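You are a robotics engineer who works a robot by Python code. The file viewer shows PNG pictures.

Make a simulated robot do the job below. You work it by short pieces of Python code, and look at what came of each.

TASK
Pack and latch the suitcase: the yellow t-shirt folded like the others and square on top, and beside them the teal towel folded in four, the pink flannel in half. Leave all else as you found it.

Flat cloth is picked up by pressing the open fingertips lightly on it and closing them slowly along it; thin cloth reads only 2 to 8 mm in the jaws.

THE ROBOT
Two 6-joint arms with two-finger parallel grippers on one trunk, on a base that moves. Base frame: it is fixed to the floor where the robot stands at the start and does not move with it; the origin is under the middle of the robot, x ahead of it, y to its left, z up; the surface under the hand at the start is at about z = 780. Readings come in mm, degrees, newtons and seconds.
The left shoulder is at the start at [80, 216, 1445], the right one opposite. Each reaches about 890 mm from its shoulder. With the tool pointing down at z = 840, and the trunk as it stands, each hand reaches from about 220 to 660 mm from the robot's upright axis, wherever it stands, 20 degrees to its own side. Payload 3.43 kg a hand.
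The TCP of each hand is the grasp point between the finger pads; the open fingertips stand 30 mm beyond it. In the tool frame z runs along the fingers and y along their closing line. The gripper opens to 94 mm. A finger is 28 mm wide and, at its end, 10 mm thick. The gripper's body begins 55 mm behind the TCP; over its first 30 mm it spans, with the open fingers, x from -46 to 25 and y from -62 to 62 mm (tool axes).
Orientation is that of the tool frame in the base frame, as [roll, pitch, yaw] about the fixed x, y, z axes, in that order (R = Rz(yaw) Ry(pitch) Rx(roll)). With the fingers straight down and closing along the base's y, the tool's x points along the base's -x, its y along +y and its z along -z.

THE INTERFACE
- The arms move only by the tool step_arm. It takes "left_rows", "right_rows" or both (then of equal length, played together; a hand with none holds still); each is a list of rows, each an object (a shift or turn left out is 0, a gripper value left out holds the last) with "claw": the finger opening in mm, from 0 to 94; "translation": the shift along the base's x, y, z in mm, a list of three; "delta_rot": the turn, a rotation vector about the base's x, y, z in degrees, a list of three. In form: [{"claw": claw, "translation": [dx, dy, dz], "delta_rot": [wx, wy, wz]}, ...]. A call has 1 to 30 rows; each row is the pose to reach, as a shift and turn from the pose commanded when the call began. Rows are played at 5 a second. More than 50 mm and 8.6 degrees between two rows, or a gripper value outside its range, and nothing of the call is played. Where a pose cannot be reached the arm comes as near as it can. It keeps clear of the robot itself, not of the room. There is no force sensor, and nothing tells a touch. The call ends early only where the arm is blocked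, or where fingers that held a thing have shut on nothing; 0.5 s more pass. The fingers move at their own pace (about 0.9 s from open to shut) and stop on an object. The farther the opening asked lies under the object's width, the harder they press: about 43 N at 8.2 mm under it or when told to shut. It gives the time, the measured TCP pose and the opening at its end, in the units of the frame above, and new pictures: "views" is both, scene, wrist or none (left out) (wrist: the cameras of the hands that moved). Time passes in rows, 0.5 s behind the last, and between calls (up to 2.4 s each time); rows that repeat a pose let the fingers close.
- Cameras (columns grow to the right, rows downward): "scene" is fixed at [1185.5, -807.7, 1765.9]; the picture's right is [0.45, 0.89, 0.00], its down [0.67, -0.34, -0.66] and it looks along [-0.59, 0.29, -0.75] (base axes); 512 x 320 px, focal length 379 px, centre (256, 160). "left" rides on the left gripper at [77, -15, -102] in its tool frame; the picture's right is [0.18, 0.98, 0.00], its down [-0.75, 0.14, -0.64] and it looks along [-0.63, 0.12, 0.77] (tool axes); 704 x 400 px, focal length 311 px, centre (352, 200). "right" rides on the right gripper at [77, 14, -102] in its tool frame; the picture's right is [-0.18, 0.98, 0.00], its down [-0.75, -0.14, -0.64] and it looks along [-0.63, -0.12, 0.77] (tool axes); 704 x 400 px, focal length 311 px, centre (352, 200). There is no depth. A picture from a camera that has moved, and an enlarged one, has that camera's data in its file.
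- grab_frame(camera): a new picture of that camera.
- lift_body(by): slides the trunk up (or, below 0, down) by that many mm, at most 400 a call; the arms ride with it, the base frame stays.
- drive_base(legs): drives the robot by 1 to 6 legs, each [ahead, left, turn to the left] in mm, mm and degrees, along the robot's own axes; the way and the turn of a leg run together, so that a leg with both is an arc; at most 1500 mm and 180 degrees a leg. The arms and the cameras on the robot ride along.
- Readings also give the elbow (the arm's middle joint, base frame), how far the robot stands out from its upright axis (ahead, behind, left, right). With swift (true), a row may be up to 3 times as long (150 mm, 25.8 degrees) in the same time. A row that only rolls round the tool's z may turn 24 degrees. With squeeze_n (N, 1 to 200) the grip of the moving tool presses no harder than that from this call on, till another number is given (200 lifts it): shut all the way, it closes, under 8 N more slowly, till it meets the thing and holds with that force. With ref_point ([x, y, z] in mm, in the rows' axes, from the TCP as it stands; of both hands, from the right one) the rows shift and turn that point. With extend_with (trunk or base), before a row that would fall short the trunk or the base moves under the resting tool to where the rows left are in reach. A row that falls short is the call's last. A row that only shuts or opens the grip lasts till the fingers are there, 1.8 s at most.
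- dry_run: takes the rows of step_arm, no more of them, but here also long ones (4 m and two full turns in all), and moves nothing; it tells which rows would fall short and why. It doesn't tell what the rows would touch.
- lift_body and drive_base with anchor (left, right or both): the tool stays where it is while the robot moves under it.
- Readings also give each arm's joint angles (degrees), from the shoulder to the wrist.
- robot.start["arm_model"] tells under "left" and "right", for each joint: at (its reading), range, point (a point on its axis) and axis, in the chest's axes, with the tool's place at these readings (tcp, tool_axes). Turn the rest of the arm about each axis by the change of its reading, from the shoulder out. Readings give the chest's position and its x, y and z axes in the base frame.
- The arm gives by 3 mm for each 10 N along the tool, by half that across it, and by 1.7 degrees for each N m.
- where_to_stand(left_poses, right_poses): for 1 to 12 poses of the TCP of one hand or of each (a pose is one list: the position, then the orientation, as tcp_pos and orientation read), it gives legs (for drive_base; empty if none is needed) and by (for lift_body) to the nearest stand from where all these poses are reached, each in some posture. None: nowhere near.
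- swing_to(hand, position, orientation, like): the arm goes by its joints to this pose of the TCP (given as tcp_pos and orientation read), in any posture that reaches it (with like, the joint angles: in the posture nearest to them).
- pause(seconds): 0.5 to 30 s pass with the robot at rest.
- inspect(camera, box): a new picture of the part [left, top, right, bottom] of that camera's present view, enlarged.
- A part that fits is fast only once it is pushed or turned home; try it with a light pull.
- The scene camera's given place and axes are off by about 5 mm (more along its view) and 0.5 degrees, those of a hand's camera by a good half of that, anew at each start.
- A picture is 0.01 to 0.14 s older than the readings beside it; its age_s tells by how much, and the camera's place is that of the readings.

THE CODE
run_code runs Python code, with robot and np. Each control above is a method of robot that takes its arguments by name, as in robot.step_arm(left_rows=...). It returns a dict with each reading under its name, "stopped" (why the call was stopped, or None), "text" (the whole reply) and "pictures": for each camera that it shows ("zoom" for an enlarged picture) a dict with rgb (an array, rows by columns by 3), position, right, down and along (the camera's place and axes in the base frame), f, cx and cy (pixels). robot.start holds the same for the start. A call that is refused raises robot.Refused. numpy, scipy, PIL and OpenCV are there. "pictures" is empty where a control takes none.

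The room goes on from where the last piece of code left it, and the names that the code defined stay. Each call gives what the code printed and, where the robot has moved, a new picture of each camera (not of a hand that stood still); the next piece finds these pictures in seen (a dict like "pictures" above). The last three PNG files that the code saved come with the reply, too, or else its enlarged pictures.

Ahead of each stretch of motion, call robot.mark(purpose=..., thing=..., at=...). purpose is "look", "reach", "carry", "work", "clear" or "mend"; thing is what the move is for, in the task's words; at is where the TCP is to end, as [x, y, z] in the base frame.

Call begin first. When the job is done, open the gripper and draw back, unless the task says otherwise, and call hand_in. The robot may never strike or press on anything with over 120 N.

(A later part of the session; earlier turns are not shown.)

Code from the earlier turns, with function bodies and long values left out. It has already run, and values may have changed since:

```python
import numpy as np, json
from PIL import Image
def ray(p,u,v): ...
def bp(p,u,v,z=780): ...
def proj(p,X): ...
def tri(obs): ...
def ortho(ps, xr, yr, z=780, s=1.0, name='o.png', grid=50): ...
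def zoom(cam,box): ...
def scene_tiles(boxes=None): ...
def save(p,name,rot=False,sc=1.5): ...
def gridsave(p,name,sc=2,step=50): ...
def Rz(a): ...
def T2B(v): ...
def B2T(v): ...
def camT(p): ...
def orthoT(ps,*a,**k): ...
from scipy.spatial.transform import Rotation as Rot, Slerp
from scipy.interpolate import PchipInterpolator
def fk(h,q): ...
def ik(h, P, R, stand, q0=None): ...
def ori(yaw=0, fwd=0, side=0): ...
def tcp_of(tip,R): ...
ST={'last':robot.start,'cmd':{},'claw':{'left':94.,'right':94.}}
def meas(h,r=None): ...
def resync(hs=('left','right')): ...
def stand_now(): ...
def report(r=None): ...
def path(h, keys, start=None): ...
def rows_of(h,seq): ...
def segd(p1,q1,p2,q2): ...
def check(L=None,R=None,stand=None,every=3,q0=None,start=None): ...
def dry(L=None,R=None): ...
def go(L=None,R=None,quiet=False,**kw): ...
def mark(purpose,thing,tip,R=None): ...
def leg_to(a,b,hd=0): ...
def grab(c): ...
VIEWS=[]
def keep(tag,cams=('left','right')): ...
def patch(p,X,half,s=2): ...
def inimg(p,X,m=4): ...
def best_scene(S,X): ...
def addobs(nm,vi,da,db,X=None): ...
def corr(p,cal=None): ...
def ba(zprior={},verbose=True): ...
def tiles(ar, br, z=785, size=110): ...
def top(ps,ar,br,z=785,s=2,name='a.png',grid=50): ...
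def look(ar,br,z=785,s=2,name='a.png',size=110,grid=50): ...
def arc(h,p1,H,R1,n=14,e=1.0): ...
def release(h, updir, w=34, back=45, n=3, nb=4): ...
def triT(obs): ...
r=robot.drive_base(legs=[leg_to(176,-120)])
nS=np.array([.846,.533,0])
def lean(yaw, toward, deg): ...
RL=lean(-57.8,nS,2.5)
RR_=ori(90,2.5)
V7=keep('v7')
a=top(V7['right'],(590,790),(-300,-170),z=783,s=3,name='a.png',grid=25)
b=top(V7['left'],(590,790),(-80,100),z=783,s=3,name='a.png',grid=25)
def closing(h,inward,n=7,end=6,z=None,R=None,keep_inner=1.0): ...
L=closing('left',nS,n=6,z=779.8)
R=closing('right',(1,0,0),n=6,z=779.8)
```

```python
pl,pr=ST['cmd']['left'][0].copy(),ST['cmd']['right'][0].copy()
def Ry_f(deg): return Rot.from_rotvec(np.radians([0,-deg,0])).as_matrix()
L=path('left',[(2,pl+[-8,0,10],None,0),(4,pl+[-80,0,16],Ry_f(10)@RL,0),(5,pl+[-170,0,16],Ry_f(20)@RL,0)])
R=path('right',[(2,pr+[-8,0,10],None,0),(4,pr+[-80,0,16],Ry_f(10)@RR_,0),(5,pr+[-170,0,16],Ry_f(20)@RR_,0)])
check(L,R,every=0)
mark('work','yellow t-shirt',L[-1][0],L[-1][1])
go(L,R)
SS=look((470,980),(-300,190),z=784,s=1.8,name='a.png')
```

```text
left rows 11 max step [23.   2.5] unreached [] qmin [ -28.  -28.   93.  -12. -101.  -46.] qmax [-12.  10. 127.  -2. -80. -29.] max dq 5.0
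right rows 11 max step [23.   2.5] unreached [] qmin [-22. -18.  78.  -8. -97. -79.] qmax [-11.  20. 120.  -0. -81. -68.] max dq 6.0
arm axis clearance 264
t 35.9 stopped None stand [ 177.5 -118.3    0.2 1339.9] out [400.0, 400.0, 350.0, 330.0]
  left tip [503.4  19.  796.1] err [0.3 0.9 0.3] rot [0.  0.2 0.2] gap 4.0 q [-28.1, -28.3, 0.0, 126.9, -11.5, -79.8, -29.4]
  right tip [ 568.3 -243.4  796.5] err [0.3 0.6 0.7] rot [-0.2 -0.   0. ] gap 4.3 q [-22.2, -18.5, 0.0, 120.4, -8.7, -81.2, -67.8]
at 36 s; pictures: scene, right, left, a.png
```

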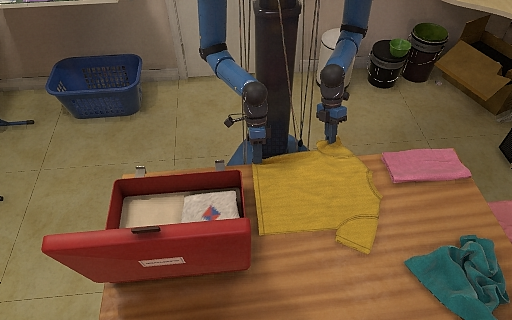

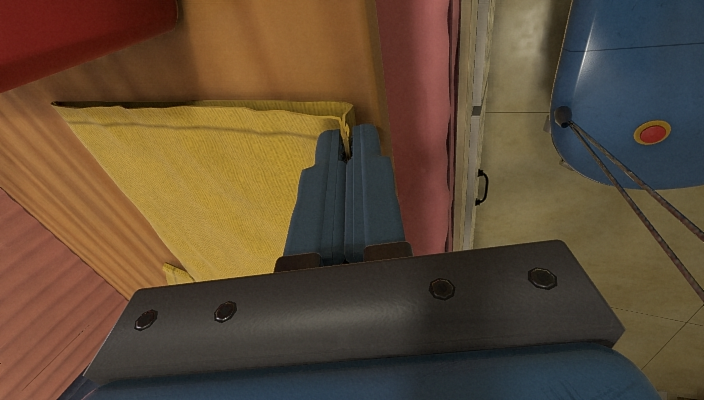

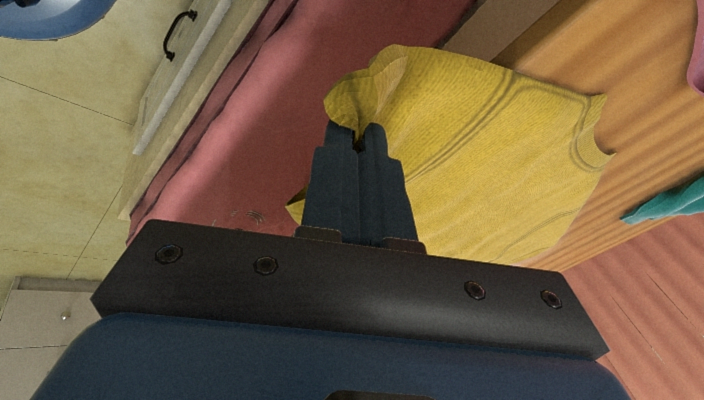

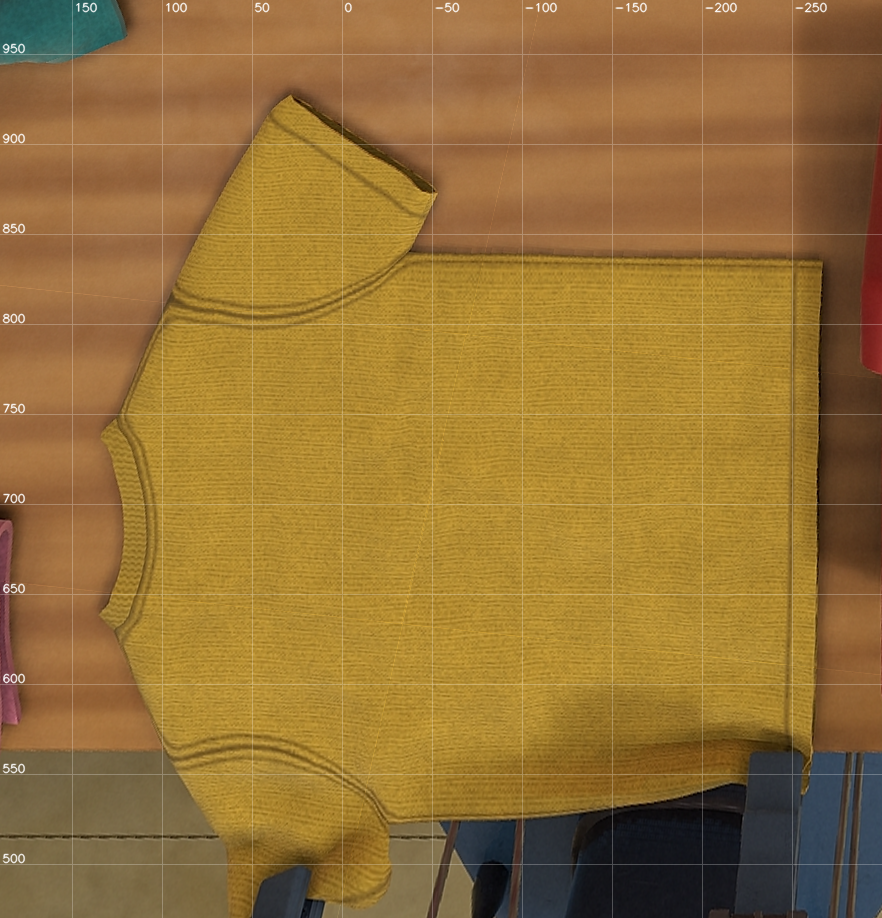

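```python
def arc2(h,p1,H,Rf,n=14,e=1.0):
    p0,R0=ST['cmd'][h];p1=np.asarray(p1,float);c=ST['claw'][h];out=[]
    for i in range(1,n+1):
        t=i/n;s=.5*t+.5*(3*t*t-2*t**3);th=np.pi*s;w=(1-np.cos(th))/2
        p=p0+(p1-p0)*w;p[2]+=H*max(np.sin(th),0)**e
        out.append((p,Rf(t),c))
    return out
def pc(xs,ys): return PchipInterpolator(xs,ys)
fl=pc([0,.5,.75,1],[22,9,-8,-26]);yl=pc([0,1],[-57.8,-122.])
fr=pc([0,.5,1],[22.5,-3,-28])
L=arc2('left',(707,15,797),72,lambda t:ori(yl(t),fl(t),1.3*(1-t)+8*t),n=15)
R=arc2('right',(634,-245,796),19,lambda t:ori(90,fr(t)),n=15)
check(L,R,every=2);dry(L,R)
```

```text
l 0 [504.  18. 805.] [-29. -28. 128. -12. -82. -34.] elbow [ 136.  162. 1002.]
   l 2 [514.  18. 829.] [-27. -24. 131. -11. -91. -46.] elbow [156. 148. 994.]
   l 4 [544.  17. 854.] [ -23.  -15.  130.   -9. -102.  -59.] elbow [202. 121. 981.]
   l 6 [592.  17. 868.] [ -19.   -4.  123.   -8. -111.  -72.] elbow [270.  93. 976.]
   l 8 [644.  16. 863.] [ -16.    8.  109.   -7. -115.  -84.] elbow [341.  74. 987.]
   l 10 [683.  15. 843.] [ -14.   19.   89.   -5. -115.  -93.] elbow [ 404.   63. 1009.]
   l 12 [703.  15. 817.] [ -12.   28.   69.   -4. -114. -102.] elbow [ 456.   54. 1039.]
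   l 14 [707.  15. 797.] [ -12.   38.   45.   -3. -111. -111.] elbow [ 505.   46. 1079.]
left rows 15 max step [28.1  6.8] unreached [(9, np.float64(4.1)), (10, np.float64(5.1)), (11, np.float64(2.4))] qmin [ -29.  -28.   45.  -12. -115. -111.] qmax [-12.  38. 131.  -3. -82. -34.] max dq 13.0
   r 0 [ 568. -244.  798.] [-21. -17. 120.  -7. -86. -70.] elbow [ 195. -358.  982.]
   r 2 [ 572. -244.  805.] [-19. -12. 118.  -4. -95. -72.] elbow [ 224. -345.  978.]
   r 4 [ 581. -244.  811.] [ -16.   -6.  115.   -2. -104.  -74.] elbow [ 260. -333.  976.]
   r 6 [ 597. -244.  815.] [ -14.    1.  108.    0. -111.  -75.] elbow [ 300. -323.  978.]
   r 8 [ 614. -245.  814.] [ -13.    7.  100.    2. -115.  -76.] elbow [ 339. -315.  986.]
   r 10 [ 626. -245.  808.] [ -11.   12.   91.    3. -115.  -77.] elbow [ 369. -311.  994.]
   r 12 [ 633. -245.  801.] [ -11.   17.   80.    5. -115.  -78.] elbow [ 398. -307. 1005.]
   r 14 [ 634. -245.  796.] [ -10.   23.   67.    6. -115.  -78.] elbow [ 432. -302. 1022.]
right rows 15 max step [10.4  3.4] unreached [(8, np.float64(1.3)), (9, np.float64(7.1)), (10, np.float64(11.9)), (11, np.float64(16.0)), (12, np.float64(19.6)), (13, np.float64(22.8)), (14, np.float64(25.4))] qmin [ -21.  -17.   67.   -7. -115.  -78.] qmax [-10.  23. 120.   6. -86. -70.] max dq 7.0
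arm axis clearance 238
left hand would fall short: row 10, 11 (row 10: joint 5 at its end (1 is at the shoulder); short by 8.0 mm and 3.0 degrees; another posture of the arm reaches the last pose; with extend_with the robot looks for a place from which the rows are in reach)
right hand would fall short: row 10, 11, 12, 13, 14, 15 (row 10: joint 5 at its end (1 is at the shoulder); short by 7.0 mm and 3.0 degrees; the last pose is in reach with the trunk moved by 50.0 mm; with extend_with the robot looks for a place from which the rows are in reach)
at 36 s; pictures: scene
```

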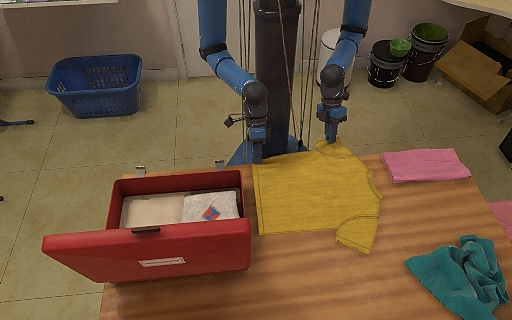

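```python
fl=pc([0,.5,.75,1],[22,11,-4,-26]);fr=pc([0,.5,1],[22.5,0,-18])
L=arc2('left',(707,15,797),70,lambda t:ori(yl(t),fl(t),1.3*(1-t)+8*t),n=15)
R=arc2('right',(634,-245,796),19,lambda t:ori(90,fr(t)),n=15)
check(L,R,every=0);dry(L,R)
mark('work','yellow t-shirt',L[-1][0],L[-1][1])
go(L,R)
SS=look((560,960),(-300,190),z=786,s=1.8,name='a.png')
save(zoom('right',[200,40,500,210]),'b.png');save(zoom('left',[180,0,560,216]),'c.png')
```

```text
left rows 15 max step [27.9  8.1] unreached [] qmin [ -29.  -28.   45.  -12. -114. -111.] qmax [-12.  38. 131.  -3. -82. -34.] max dq 15.0
right rows 15 max step [10.   3.3] unreached [(11, np.float64(1.0)), (12, np.float64(3.6)), (13, np.float64(6.2)), (14, np.float64(9.0))] qmin [ -21.  -17.   83.   -7. -115.  -78.] qmax [-11.  16. 120.   4. -85. -70.] max dq 5.0
arm axis clearance 240
right hand would fall short: row 14, 15 (row 14: joint 5 at its end (1 is at the shoulder); short by 3.0 mm and 3.0 degrees; the last pose is in reach with the trunk moved by 50.0 mm; with extend_with the robot looks for a place from which the rows are in reach)
t 39.4 stopped None stand [ 176.8 -118.2    0.2 1340. ] out [660.0, 400.0, 350.0, 330.0]
  left tip [706.3  15.7 805.9] err [-0.7  0.7  8.9] rot [ 1.2 -7.3  3.9] gap 4.0 q [-12.2, 31.5, 0.0, 60.8, -3.5, -112.7, -106.2]
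  right tip [ 632.9 -243.7  800.2] err [-1.1  1.3  4.2] rot [ 0.2 -5.3  0.1] gap 4.3 q [-11.5, 13.1, 0.0, 89.7, 3.1, -115.1, -77.4]
at 39 s; pictures: scene, right, left, a.png, b.png, c.png
```

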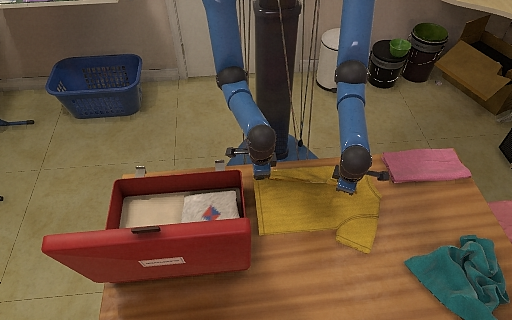

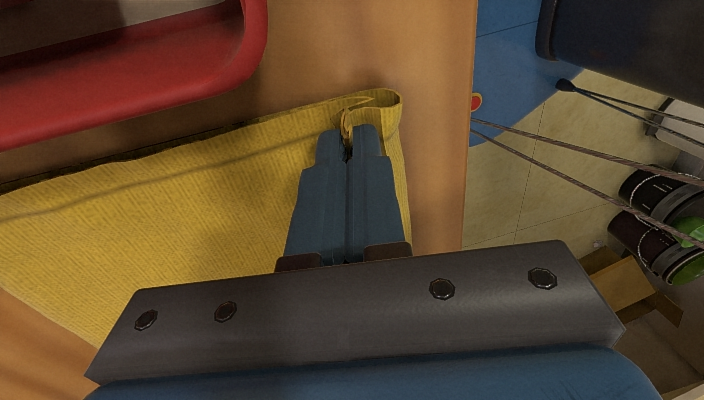

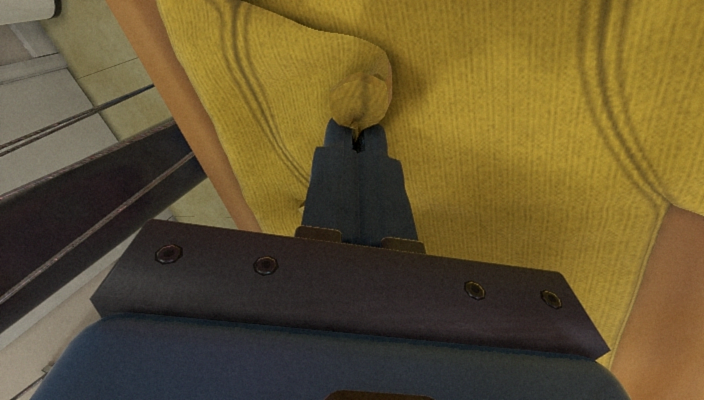

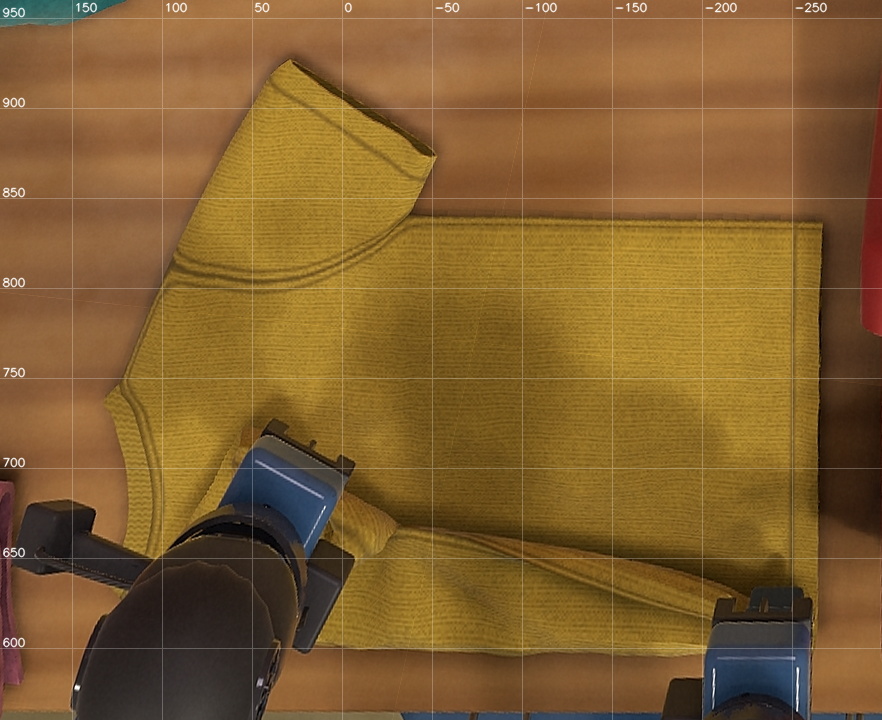

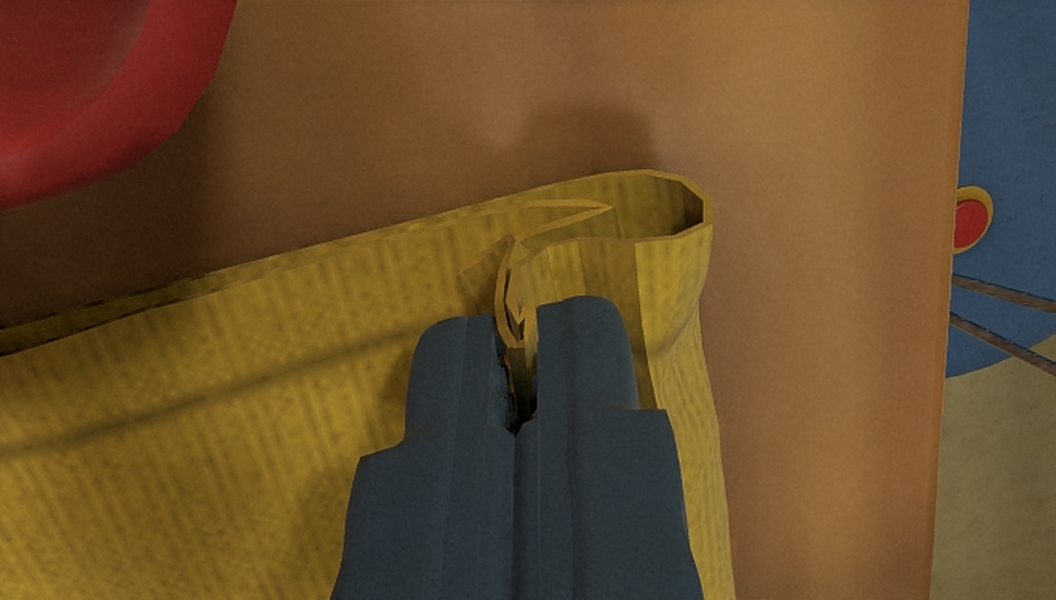

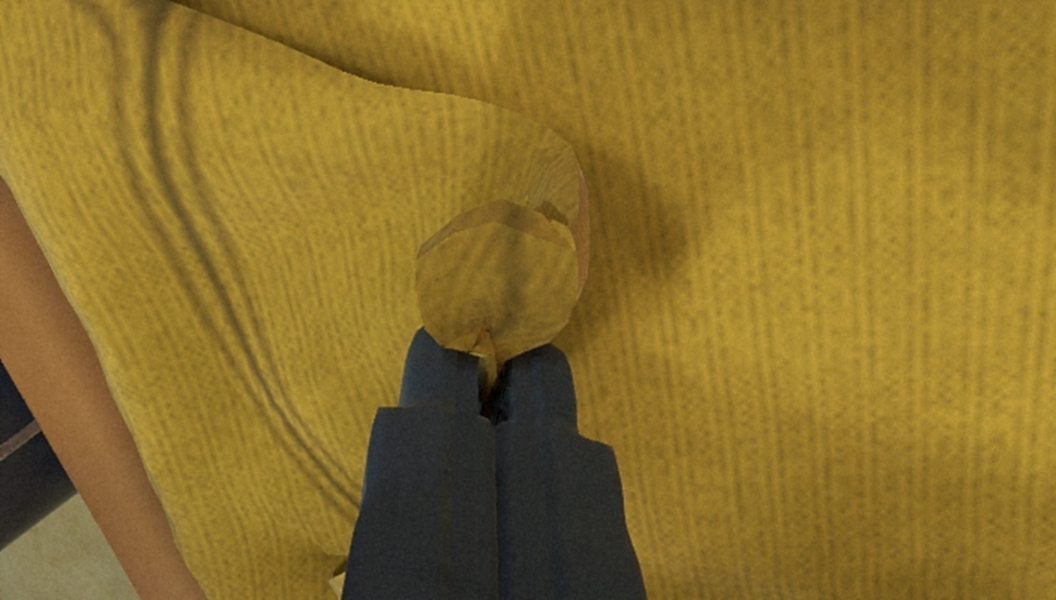

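```python
resync();print(ST['last']['text'][:600])
V8=keep('v8')
a=top(V8['right'],(560,760),(-290,-60),z=788,s=2.5,name='a.png',grid=25)
b=top(V8['left'],(560,760),(-120,100),z=788,s=2.5,name='a.png',grid=25)
Image.fromarray(np.hstack([b,a])).save('a.png')
```

```text
t: 39.4
left_tcp_pos: [673.7, -243.2, 834.0]
left_orientation: [-159.4, 2.2, 42.2]
left_finger_gap: 4.0
left_joint angles: [-12.2, 31.5, 0.0, 60.8, -3.5, -112.7, -106.2]
left_elbow: [460.0, -119.0, 1050.0]
right_tcp_pos: [511.2, -455.0, 829.5]
right_orientation: [167.3, 0.2, -110.7]
right_finger_gap: 4.3
right_joint angles: [-11.5, 13.1, 0.0, 89.7, 3.1, -115.1, -77.4]
right_elbow: [239.0, -422.0, 996.0]
right hand out of reach, approached as far as the arm can: row 14 (row 14: joint 5 at its end (1 is at the shoulder); short by 3.0 mm and 3.0 degrees)
left joints allow a turn about the tool's
at 39 s; pictures: a.png
```

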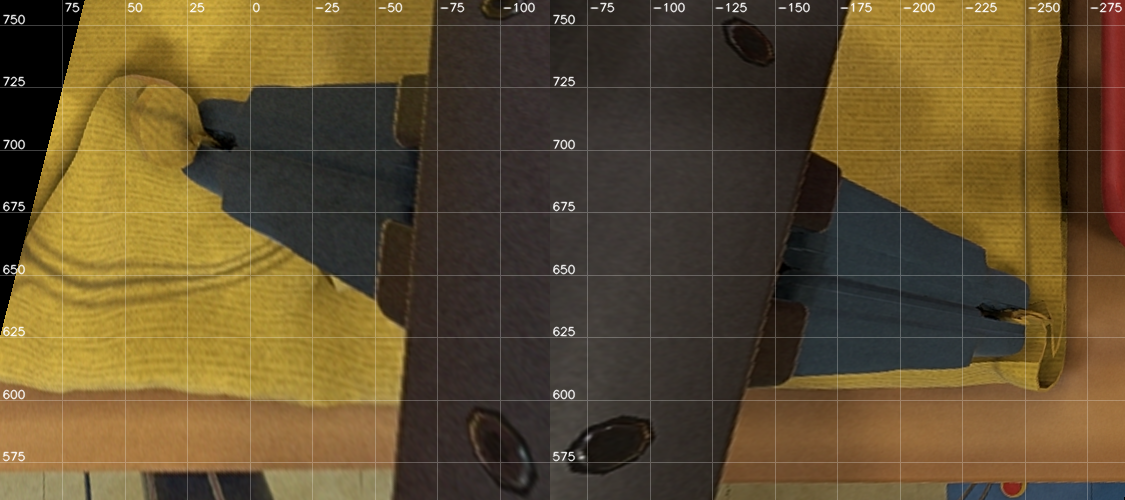

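```python
RLe=ori(-122,-24,8);RRe=ori(90,-11)
dL=np.array([.846,-.533,0])
pL=np.array([709,14,797.]);pR=np.array([638,-245,795.])
def yup(R,d): return R[:,1]*np.sign(R[:,1]@np.asarray(d,float))
L=path('left',[(2,pL,RLe,0),(1,pL,RLe,0)]);R=path('right',[(2,pR,RRe,0),(1,pR,RRe,0)])
L+=path('left',[(1,pL,RLe,14),(3,pL+dL*17+[0,0,3],RLe,40)],start=(pL,RLe,4))
R+=path('right',[(1,pR,RRe,14),(3,pR+[17,0,3],RRe,40)],start=(pR,RRe,4))
check(L,R,every=0);dry(L,R)
```

```text
left rows 7 max step [9.  3.4] unreached [] qmin [ -13.   34.   41.   -3. -111. -111.] qmax [ -12.   41.   54.   -3. -107. -108.] max dq 6.0
right rows 7 max step [9.  0.9] unreached [] qmin [ -12.   13.   86.    2. -114.  -78.] qmax [ -11.   16.   89.    3. -112.  -78.] max dq 2.0
arm axis clearance 239
every row is in reach
at 39 s; pictures: scene
```

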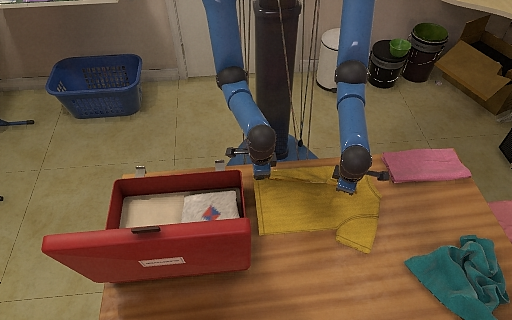

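```python
mark('work','yellow t-shirt',L[-1][0],L[-1][1])
go(L,R)
save(zoom('right',[200,40,500,210]),'b.png');save(zoom('left',[180,0,560,216]),'c.png')
```

```text
t 41.5 stopped None stand [ 177.9 -118.5    0.2 1339.9] out [700.0, 400.0, 350.0, 330.0]
  left tip [723.7   4.6 799.2] err [ 0.3 -0.4 -0.8] rot [-0.1  0.3 -0.4] gap 39.6 q [-12.7, 41.4, 0.0, 40.6, -2.7, -107.4, -110.1]
  right tip [ 655.6 -246.   797.3] err [ 0.6 -1.  -0.7] rot [-0.2 -0.1  0.1] gap 40.3 q [-11.1, 15.4, 0.0, 86.2, 2.0, -112.4, -78.1]
at 42 s; pictures: scene, right, left, b.png, c.png
```

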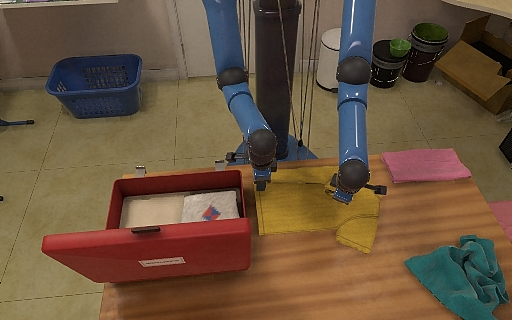

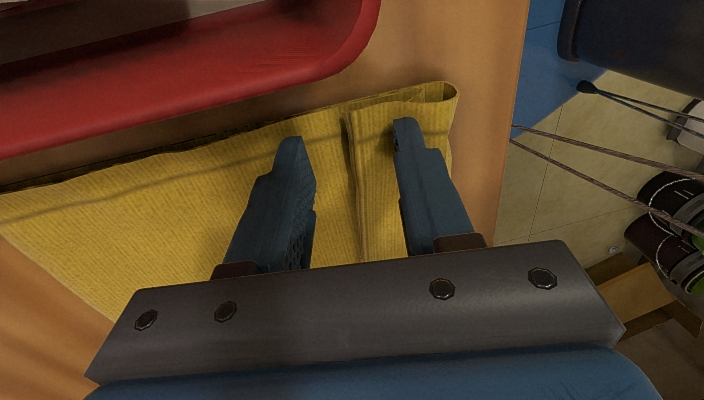

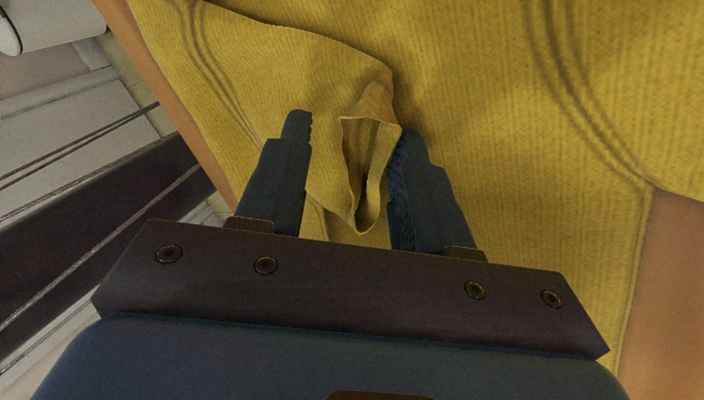

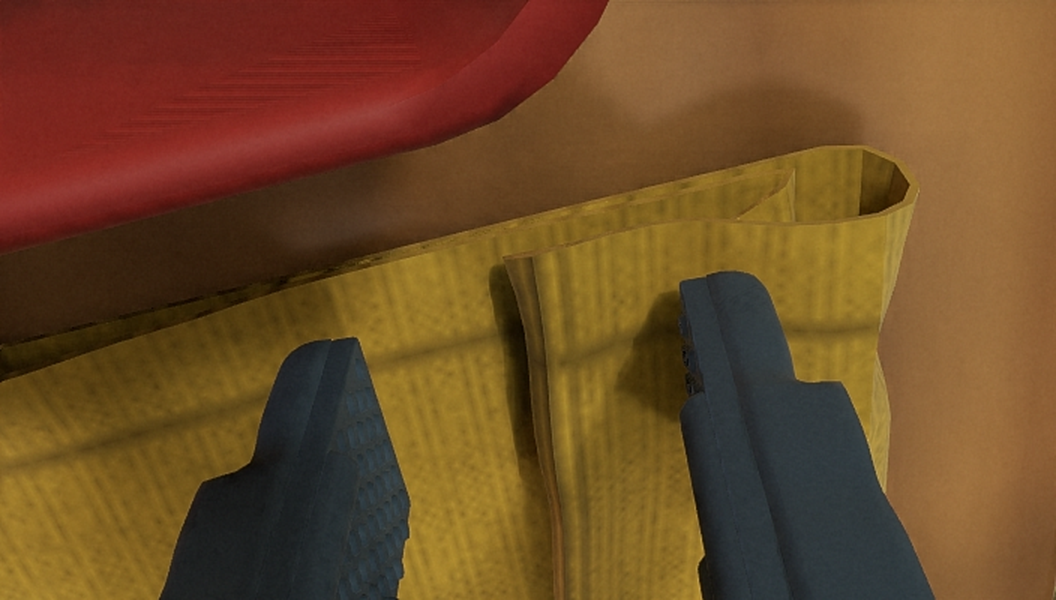

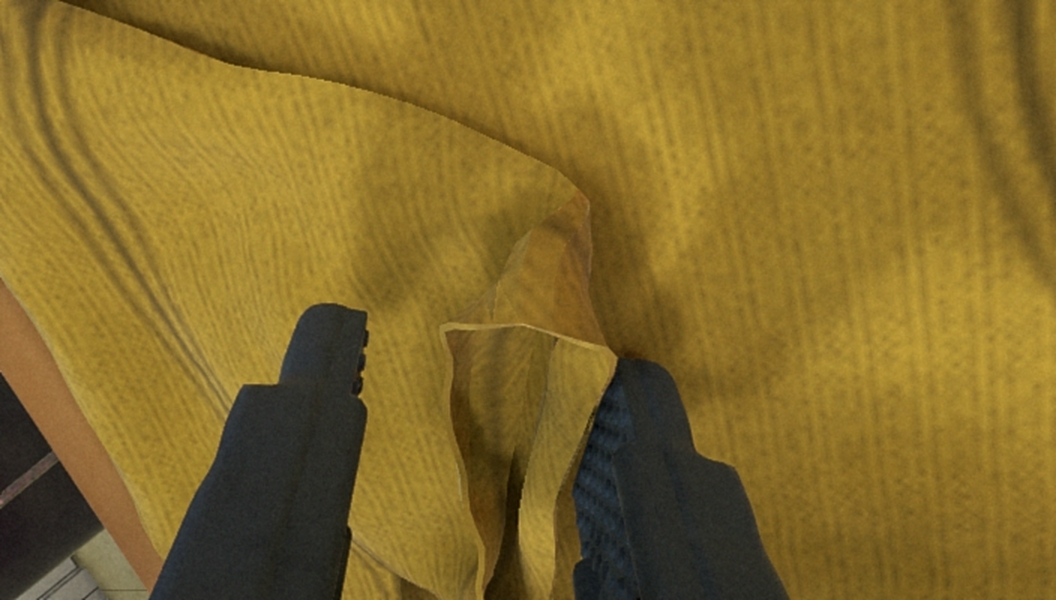

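```python
p=ST['cmd']['left'][0]
L=path('left',[(3,p+dL*28+[0,0,-1],ori(-122,-14,5),50),(3,p+dL*62+[0,0,0],ori(-122,-2,1),50),(4,(815,-18,860),ori(-123,2,-1),44)])
p=ST['cmd']['right'][0]
R=path('right',[(3,p+[8,0,25],ori(90,-3),40),(7,(790,-248,860),ori(90,0),38)])
check(L,R,every=0);dry(L,R)
```

```text
left rows 10 max step [25.   4.2] unreached [] qmin [ -14.   32.   46.   -2. -107. -111.] qmax [ -12.   39.   65.    1.  -95. -108.] max dq 4.0
right rows 10 max step [27.8  2.7] unreached [] qmin [ -12.   12.   73.   -0. -112.  -81.] qmax [  -9.   32.   96.    2. -105.  -78.] max dq 7.0
arm axis clearance 227
every row is in reach
at 42 s; pictures: scene
```

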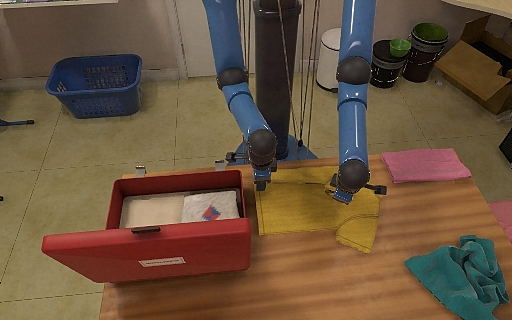

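```python
mark('work','yellow t-shirt',L[-1][0],L[-1][1])
go(L,R)
V9=keep('v9')
SS=look((560,960),(-300,190),z=786,s=1.8,name='a.png')
a=top(V9['right'],(570,950),(-290,-60),z=785,s=2,name='b.png',grid=25)
b=top(V9['left'],(570,950),(-120,140),z=785,s=2,name='b.png',grid=25)
Image.fromarray(np.hstack([b,a])).save('b.png')
```

```text
t 44.4 stopped None stand [ 176.8 -118.4    0.2 1340. ] out [690.0, 400.0, 350.0, 330.0]
  left tip [814.6 -18.4 860.1] err [-0.4 -0.4  0.1] rot [-0.   0.  -0.1] gap 42.8 q [-11.7, 36.0, 0.0, 65.3, 0.6, -99.2, -111.5]
  right tip [ 790.  -248.9  860. ] err [-0.  -0.9  0. ] rot [-0.   0.2  0.1] gap 37.4 q [-8.8, 31.9, 0.0, 72.5, 0.1, -104.6, -81.0]
at 44 s; pictures: scene, right, left, a.png, b.png
```

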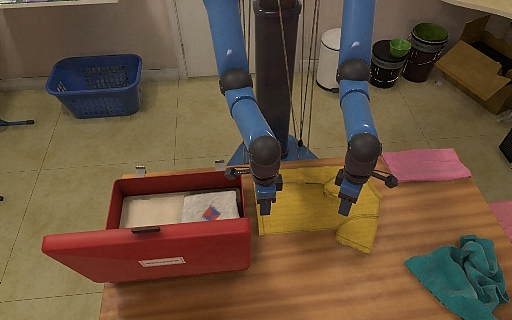

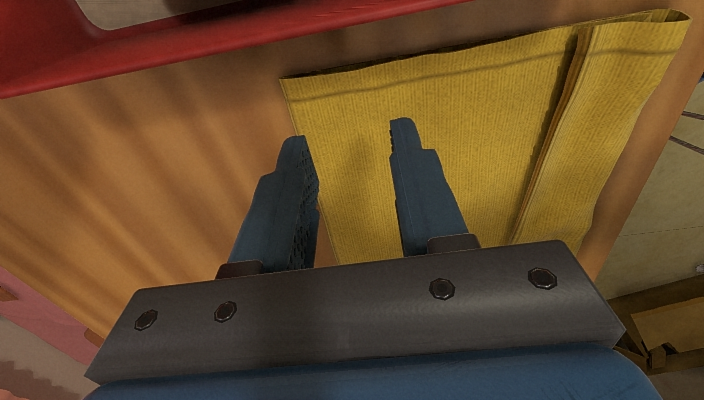

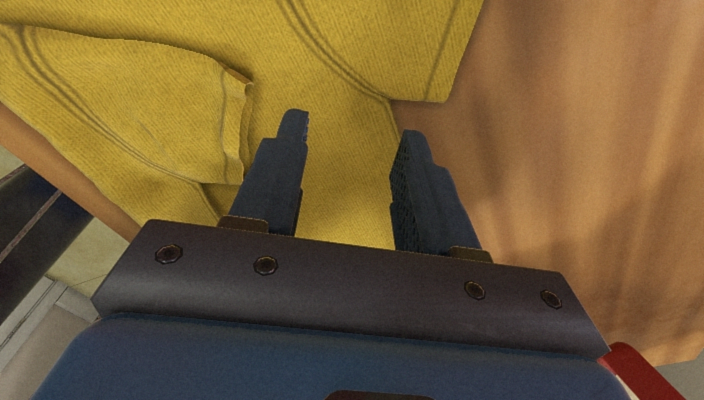

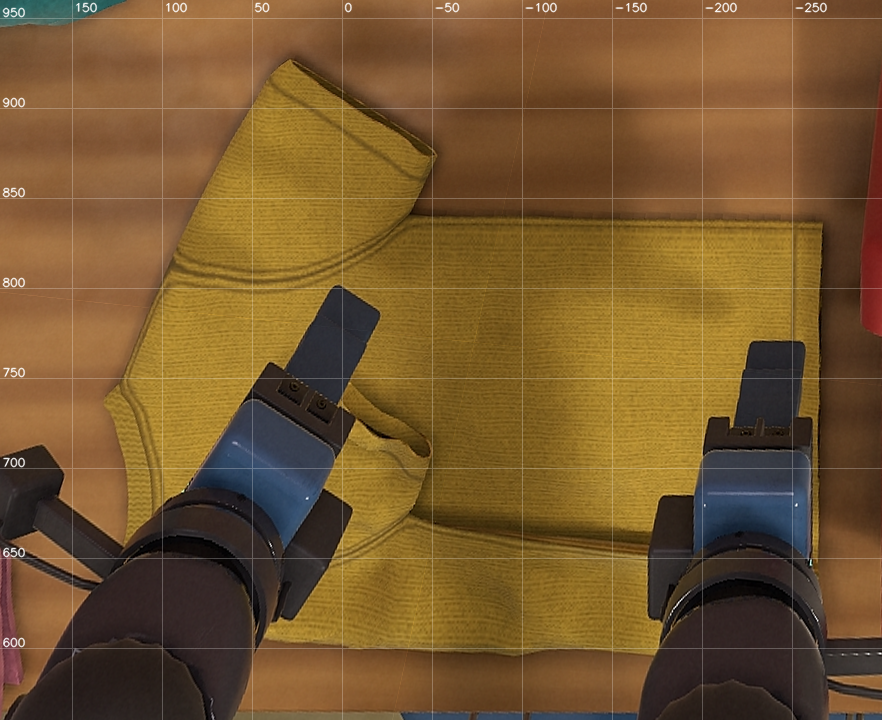

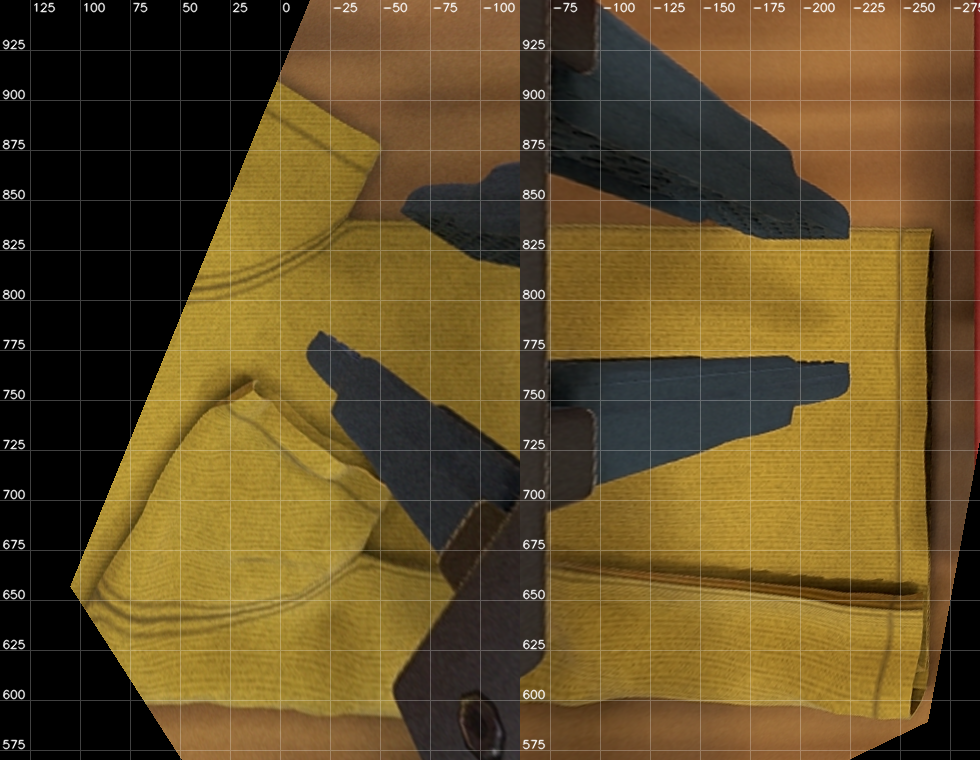

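```python
def cam_at(h,tip,R):
    p=[v for v in VIEWS if v['cam']==h][-1];q=camT(corr(p));t0,R0=p['tool']
    D=R@R0.T;o=dict(q);o['position']=np.asarray(tip)+D@(q['position']-t0)
    for k in('right','down','along'): o[k]=D@q[k]
    return o
c=cam_at('right',(568.3,-243.4,796.5),ori(90,22.5))
for zz in (60,170,230,285): print(zz,[np.round(bp(c,u,v,zz)[:2]) for u,v in [(488,185),(571,5),(556,80),(547,122),(563,117),(600,51)]])
for st in [(177,-118,0,1240),(205,-118,0,1290),(215,-118,0,1310)]:
  for h,tip,R in [('left',(890,1,781),ori(-124,-2)),('left',(770,10,875),ori(-90,22)),('left',(672,10,802),ori(-56,40,-15)),('right',(823,-248,781),ori(90,-2)),('right',(727,-248,797),ori(90,40)),('right',(690,-248,850),ori(90,40))]:
    q,e,pts=ik(h,tcp_of(tip,R),R,st,ST['last'][h+'_joint angles']);print(st,h,tip,np.round(q),round(e,1),np.round(pts[3]))
```

```text
60 [array([516., 349.]), array([ 401., -136.]), array([397.,  18.]), array([395., 127.]), array([363., 112.]), array([328., -42.])]
170 [array([515., 262.]), array([ 415., -160.]), array([411., -26.]), array([410.,  69.]), array([382.,  56.]), array([351., -78.])]
230 [array([514., 215.]), array([ 422., -173.]), array([419., -49.]), array([418.,  37.]), array([392.,  26.]), array([364., -97.])]
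285 [array([514., 172.]), array([ 429., -185.]), array([426., -71.]), array([425.,   9.]), array([401.,  -2.]), array([ 375., -115.])]
(177, -118, 0, 1240) left (890, 1, 781) [  -9.   65.    0.   12.    0.  -79. -115.] 1.8 [ 597.   46. 1121.]
(177, -118, 0, 1240) left (770, 10, 875) [ -12.   22.    0.  109.   -5. -108.  -81.] 0.0 [421.  64. 917.]
(177, -118, 0, 1240) left (672, 10, 802) [ -7. -12.   0. 126.  10. -73. -49.] 0.0 [220. 102. 878.]
(177, -118, 0, 1240) right (823, -248, 781) [  -8.   40.    0.   62.    0. -104.  -81.] 0.0 [ 516. -295.  988.]
(177, -118, 0, 1240) right (727, -248, 797) [-15.  -2.   0. 117. -10. -76. -76.] 0.0 [ 283. -327.  877.]
(177, -118, 0, 1240) right (690, -248, 850) [-17.  -4.   0. 129. -11. -87. -76.] 0.0 [ 271. -329.  876.]
(205, -118, 0, 1290) left (890, 1, 781) [  -9.   54.    0.   26.    0.  -82. -115.] 0.0 [ 595.   49. 1106.]
(205, -118, 0, 1290) left (770, 10, 875) [ -12.   14.    0.  110.   -5. -102.  -79.] 0.0 [404.  71. 947.]
(205, -118, 0, 1290) left (672, 10, 802) [ -8. -18.   0. 122.  10. -62. -50.] 0.0 [208. 108. 934.]
(205, -118, 0, 1290) right (823, -248, 781) [  -9.   34.    0.   64.    0. -100.  -81.] 0.0 [ 515. -297. 1011.]
(205, -118, 0, 1290) right (727, -248, 797) [-16.  -8.   0. 114. -11. -67. -73.] 0.0 [ 273. -337.  926.]
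(205, -118, 0, 1290) right (690, -248, 850) [-19. -11.   0. 127. -12. -77. -73.] 0.0 [ 252. -345.  928.]
(215, -118, 0, 1310) left (890, 1, 781) [  -9.   52.    0.   27.    0.  -81. -115.] 0.0 [ 598.   49. 1114.]
(215, -118, 0, 1310) left (770, 10, 875) [-13.  11.   0. 110.  -5. -99. -79.] 0.0 [398.  74. 962.]
(215, -118, 0, 1310) left (672, 10, 802) [ -8. -20.   0. 120.  10. -58. -50.] 0.0 [207. 110. 957.]
(215, -118, 0, 1310) right (823, -248, 781) [ -9.  32.   0.  63.   0. -97. -81.] 0.0 [ 515. -298. 1023.]
(215, -118, 0, 1310) right (727, -248, 797) [-17. -10.   0. 112. -12. -64. -72.] 0.0 [ 271. -341.  947.]
(215, -118, 0, 1310) right (690, -248, 850) [-19. -14.   0. 125. -13. -73. -71.] 0.0 [ 247. -350.  949.]
at 44 s; pictures: none, as the robot has not moved
```

```python
mark('reach','yellow t-shirt',(890,1,781))
r=robot.drive_base(legs=[[52,0,0]]);ST['last']=r;resync();report()
nF=np.array([-.83,.56,0]);nF/=np.linalg.norm(nF)
RL=lean(-124,nF,2.5);RR_=ori(90,-2.5)
L=path('left',[(3,(889.5,1,812),RL,44),(2,(889.5,1,783),RL,44),(1,(889.5,1,780.3),RL,44)])
R=path('right',[(3,(823,-248,812),RR_,38),(2,(823,-248,783),RR_,38),(1,(823,-248,780.3),RR_,38)])
check(L,R,every=0)
def safe(L=None,R=None):
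    kw={}
    if L: kw['left_rows']=rows_of('left',L[:30])
    if R: kw['right_rows']=rows_of('right',R[:30])
    t=robot.dry_run(**kw)['text'];ok='every row is in reach' in t
    if not ok: print('DRY:',t[:700])
    return ok
if safe(L,R):
    go(L,R)
    save(zoom('right',[245,60,485,196]),'a.png');save(zoom('left',[235,40,495,188]),'b.png')
```

```text
t 46.2 stopped None stand [ 230.1 -118.1    0.2 1339.9] out [690.0, 380.0, 350.0, 330.0]
  left tip [867.7 -17.9 859.5] err [0. 0. 0.] rot [0. 0. 0.] gap 42.8 q [-11.7, 36.0, 0.0, 65.3, 0.6, -99.2, -111.5]
  right tip [ 842.9 -248.2  859.5] err [0. 0. 0.] rot [0. 0. 0.] gap 37.4 q [-8.8, 31.9, 0.0, 72.6, 0.1, -104.5, -81.0]
left rows 6 max step [21.9  1.6] unreached [] qmin [ -11.   39.   24.   -1.  -95. -114.] qmax [ -10.   50.   57.    0.  -77. -113.] max dq 9.0
right rows 6 max step [18.9  0.8] unreached [] qmin [  -9.   29.   62.    0. -103.  -81.] qmax [ -9.  30.  72.   0. -94. -81.] max dq 3.0
arm axis clearance 244
t 47.8 stopped None stand [ 228.9 -118.     0.2 1340. ] out [720.0, 380.0, 350.0, 330.0]
  left tip [889.    0.8 781.5] err [-0.5 -0.2  1.2] rot [ 0.2 -0.1 -0.1] gap 42.8 q [-10.2, 50.0, 0.0, 24.7, -1.2, -77.0, -113.8]
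  right tip [ 822.3 -248.   781.9] err [-0.7 -0.   1.6] rot [ 0.2 -0.3 -0. ] gap 37.1 q [-9.0, 29.3, 0.0, 62.8, 0.6, -94.2, -80.8]
at 48 s; pictures: scene, right, left, a.png, b.png
```

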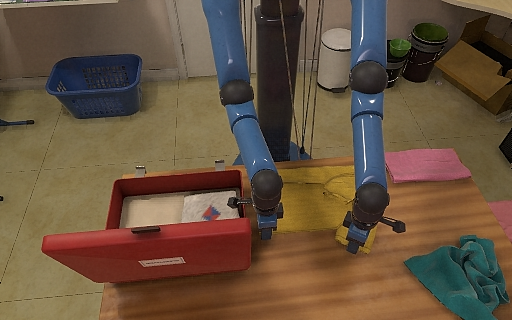

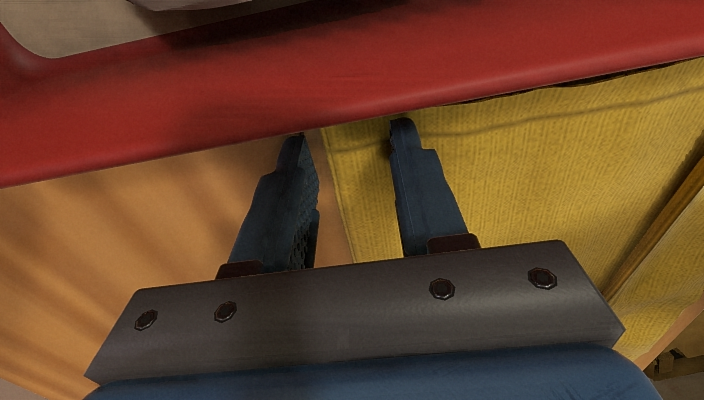

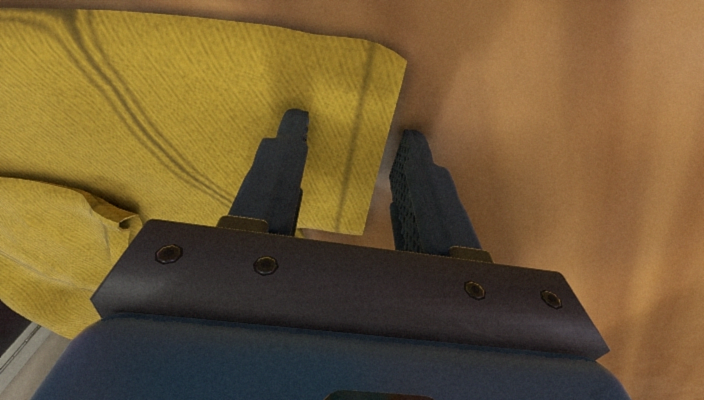

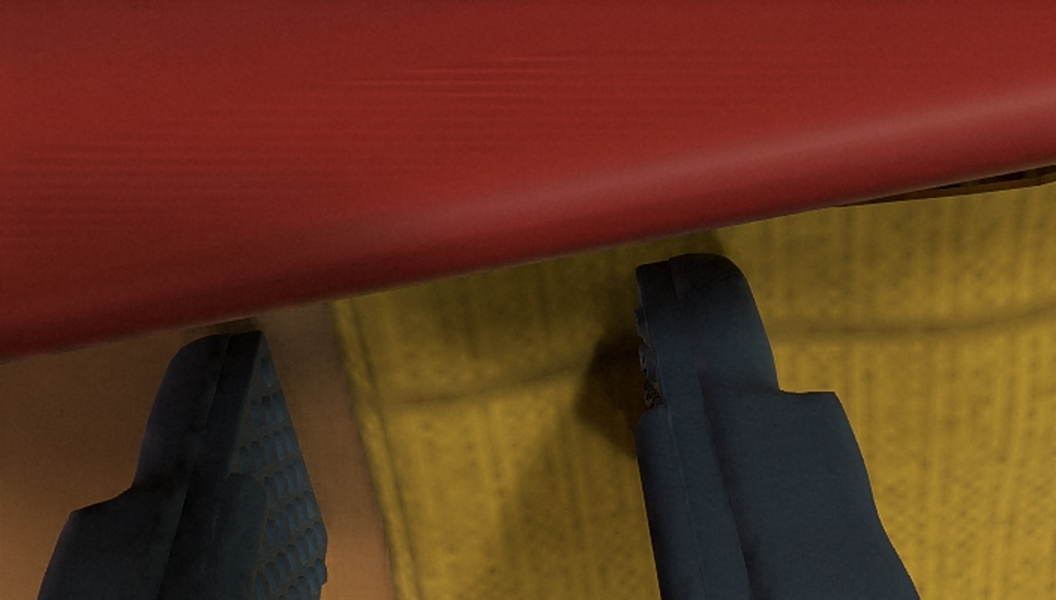

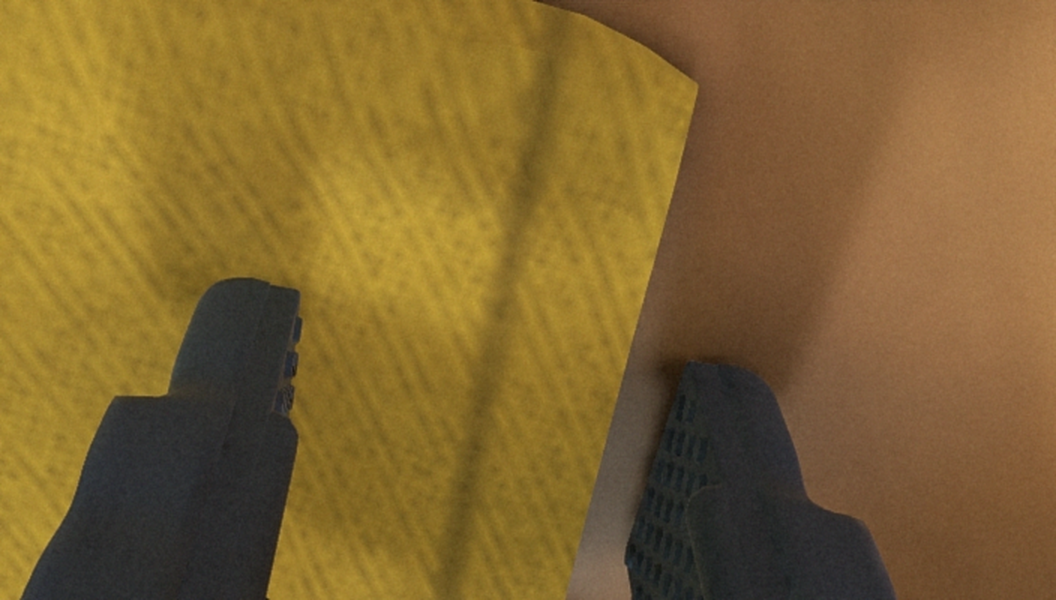

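```python
mark('work','yellow t-shirt',(674,10,803))
L=closing('left',nF,n=6,z=779.8);R=closing('right',(-1,0,0),n=6,z=779.8)
r=go(L,R,squeeze_n=25)
if r['left_finger_gap']>2 and r['right_finger_gap']>2:
    fl=pc([0,1],[-2,38]);yl=pc([0,1],[-124,-56.]);fr=pc([0,1],[-2.5,32])
    L=arc2('left',(673,12,804),78,lambda t:ori(yl(t),fl(t),1.4*(1-t)+14*t),n=15)
    R=arc2('right',(728,-247,797),27,lambda t:ori(90,fr(t)),n=15)
    check(L,R,every=0)
    if safe(L,R):
        go(L,R)
        V10=keep('v10')
        SS=look((560,860),(-300,190),z=790,s=2.2,name='a.png')
        save(zoom('right',[200,40,500,210]),'b.png');save(zoom('left',[180,0,560,216]),'c.png')
```

```text
t 54.7 stopped None stand [ 228.7 -118.2    0.2 1340. ] out [700.0, 380.0, 350.0, 330.0]
  left tip [872.9  11.2 782.2] err [-0.8 -0.4  2.4] rot [-0.1 -0.2  0. ] gap 4.3 q [-9.3, 42.1, 0.0, 40.3, -0.9, -84.5, -114.8]
  right tip [ 807.2 -247.9  782.5] err [0.2 0.1 2.7] rot [0.1 0.  0.1] gap 3.2 q [-9.3, 26.6, 0.0, 67.3, 0.5, -96.3, -80.5]
left rows 15 max step [27.6  5.4] unreached [] qmin [ -32.  -15.   48.  -33.  -99. -110.] qmax [-10.  39. 117.  -2. -72. -21.] max dq 9.0
right rows 15 max step [11.6  2.3] unreached [] qmin [-16.  -8.  70.  -9. -95. -80.] qmax [-10.  25. 108.   0. -70. -73.] max dq 4.0
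arm axis clearance 219
t 58.3 stopped None stand [ 229.3 -118.     0.2 1340. ] out [510.0, 380.0, 350.0, 330.0]
  left tip [671.8  12.  804.7] err [-1.2  0.   0.7] rot [-0.1 -0.1 -0.3] gap 4.3 q [-32.3, -15.4, 0.0, 112.5, -32.5, -72.4, -21.0]
  right tip [ 727.3 -247.4  797.8] err [-0.7 -0.4  0.8] rot [-0.   0.1  0.1] gap 3.6 q [-16.1, -8.0, 0.0, 108.5, -9.1, -69.9, -73.0]
at 59 s; pictures: scene, right, left, a.png, b.png, c.png
```

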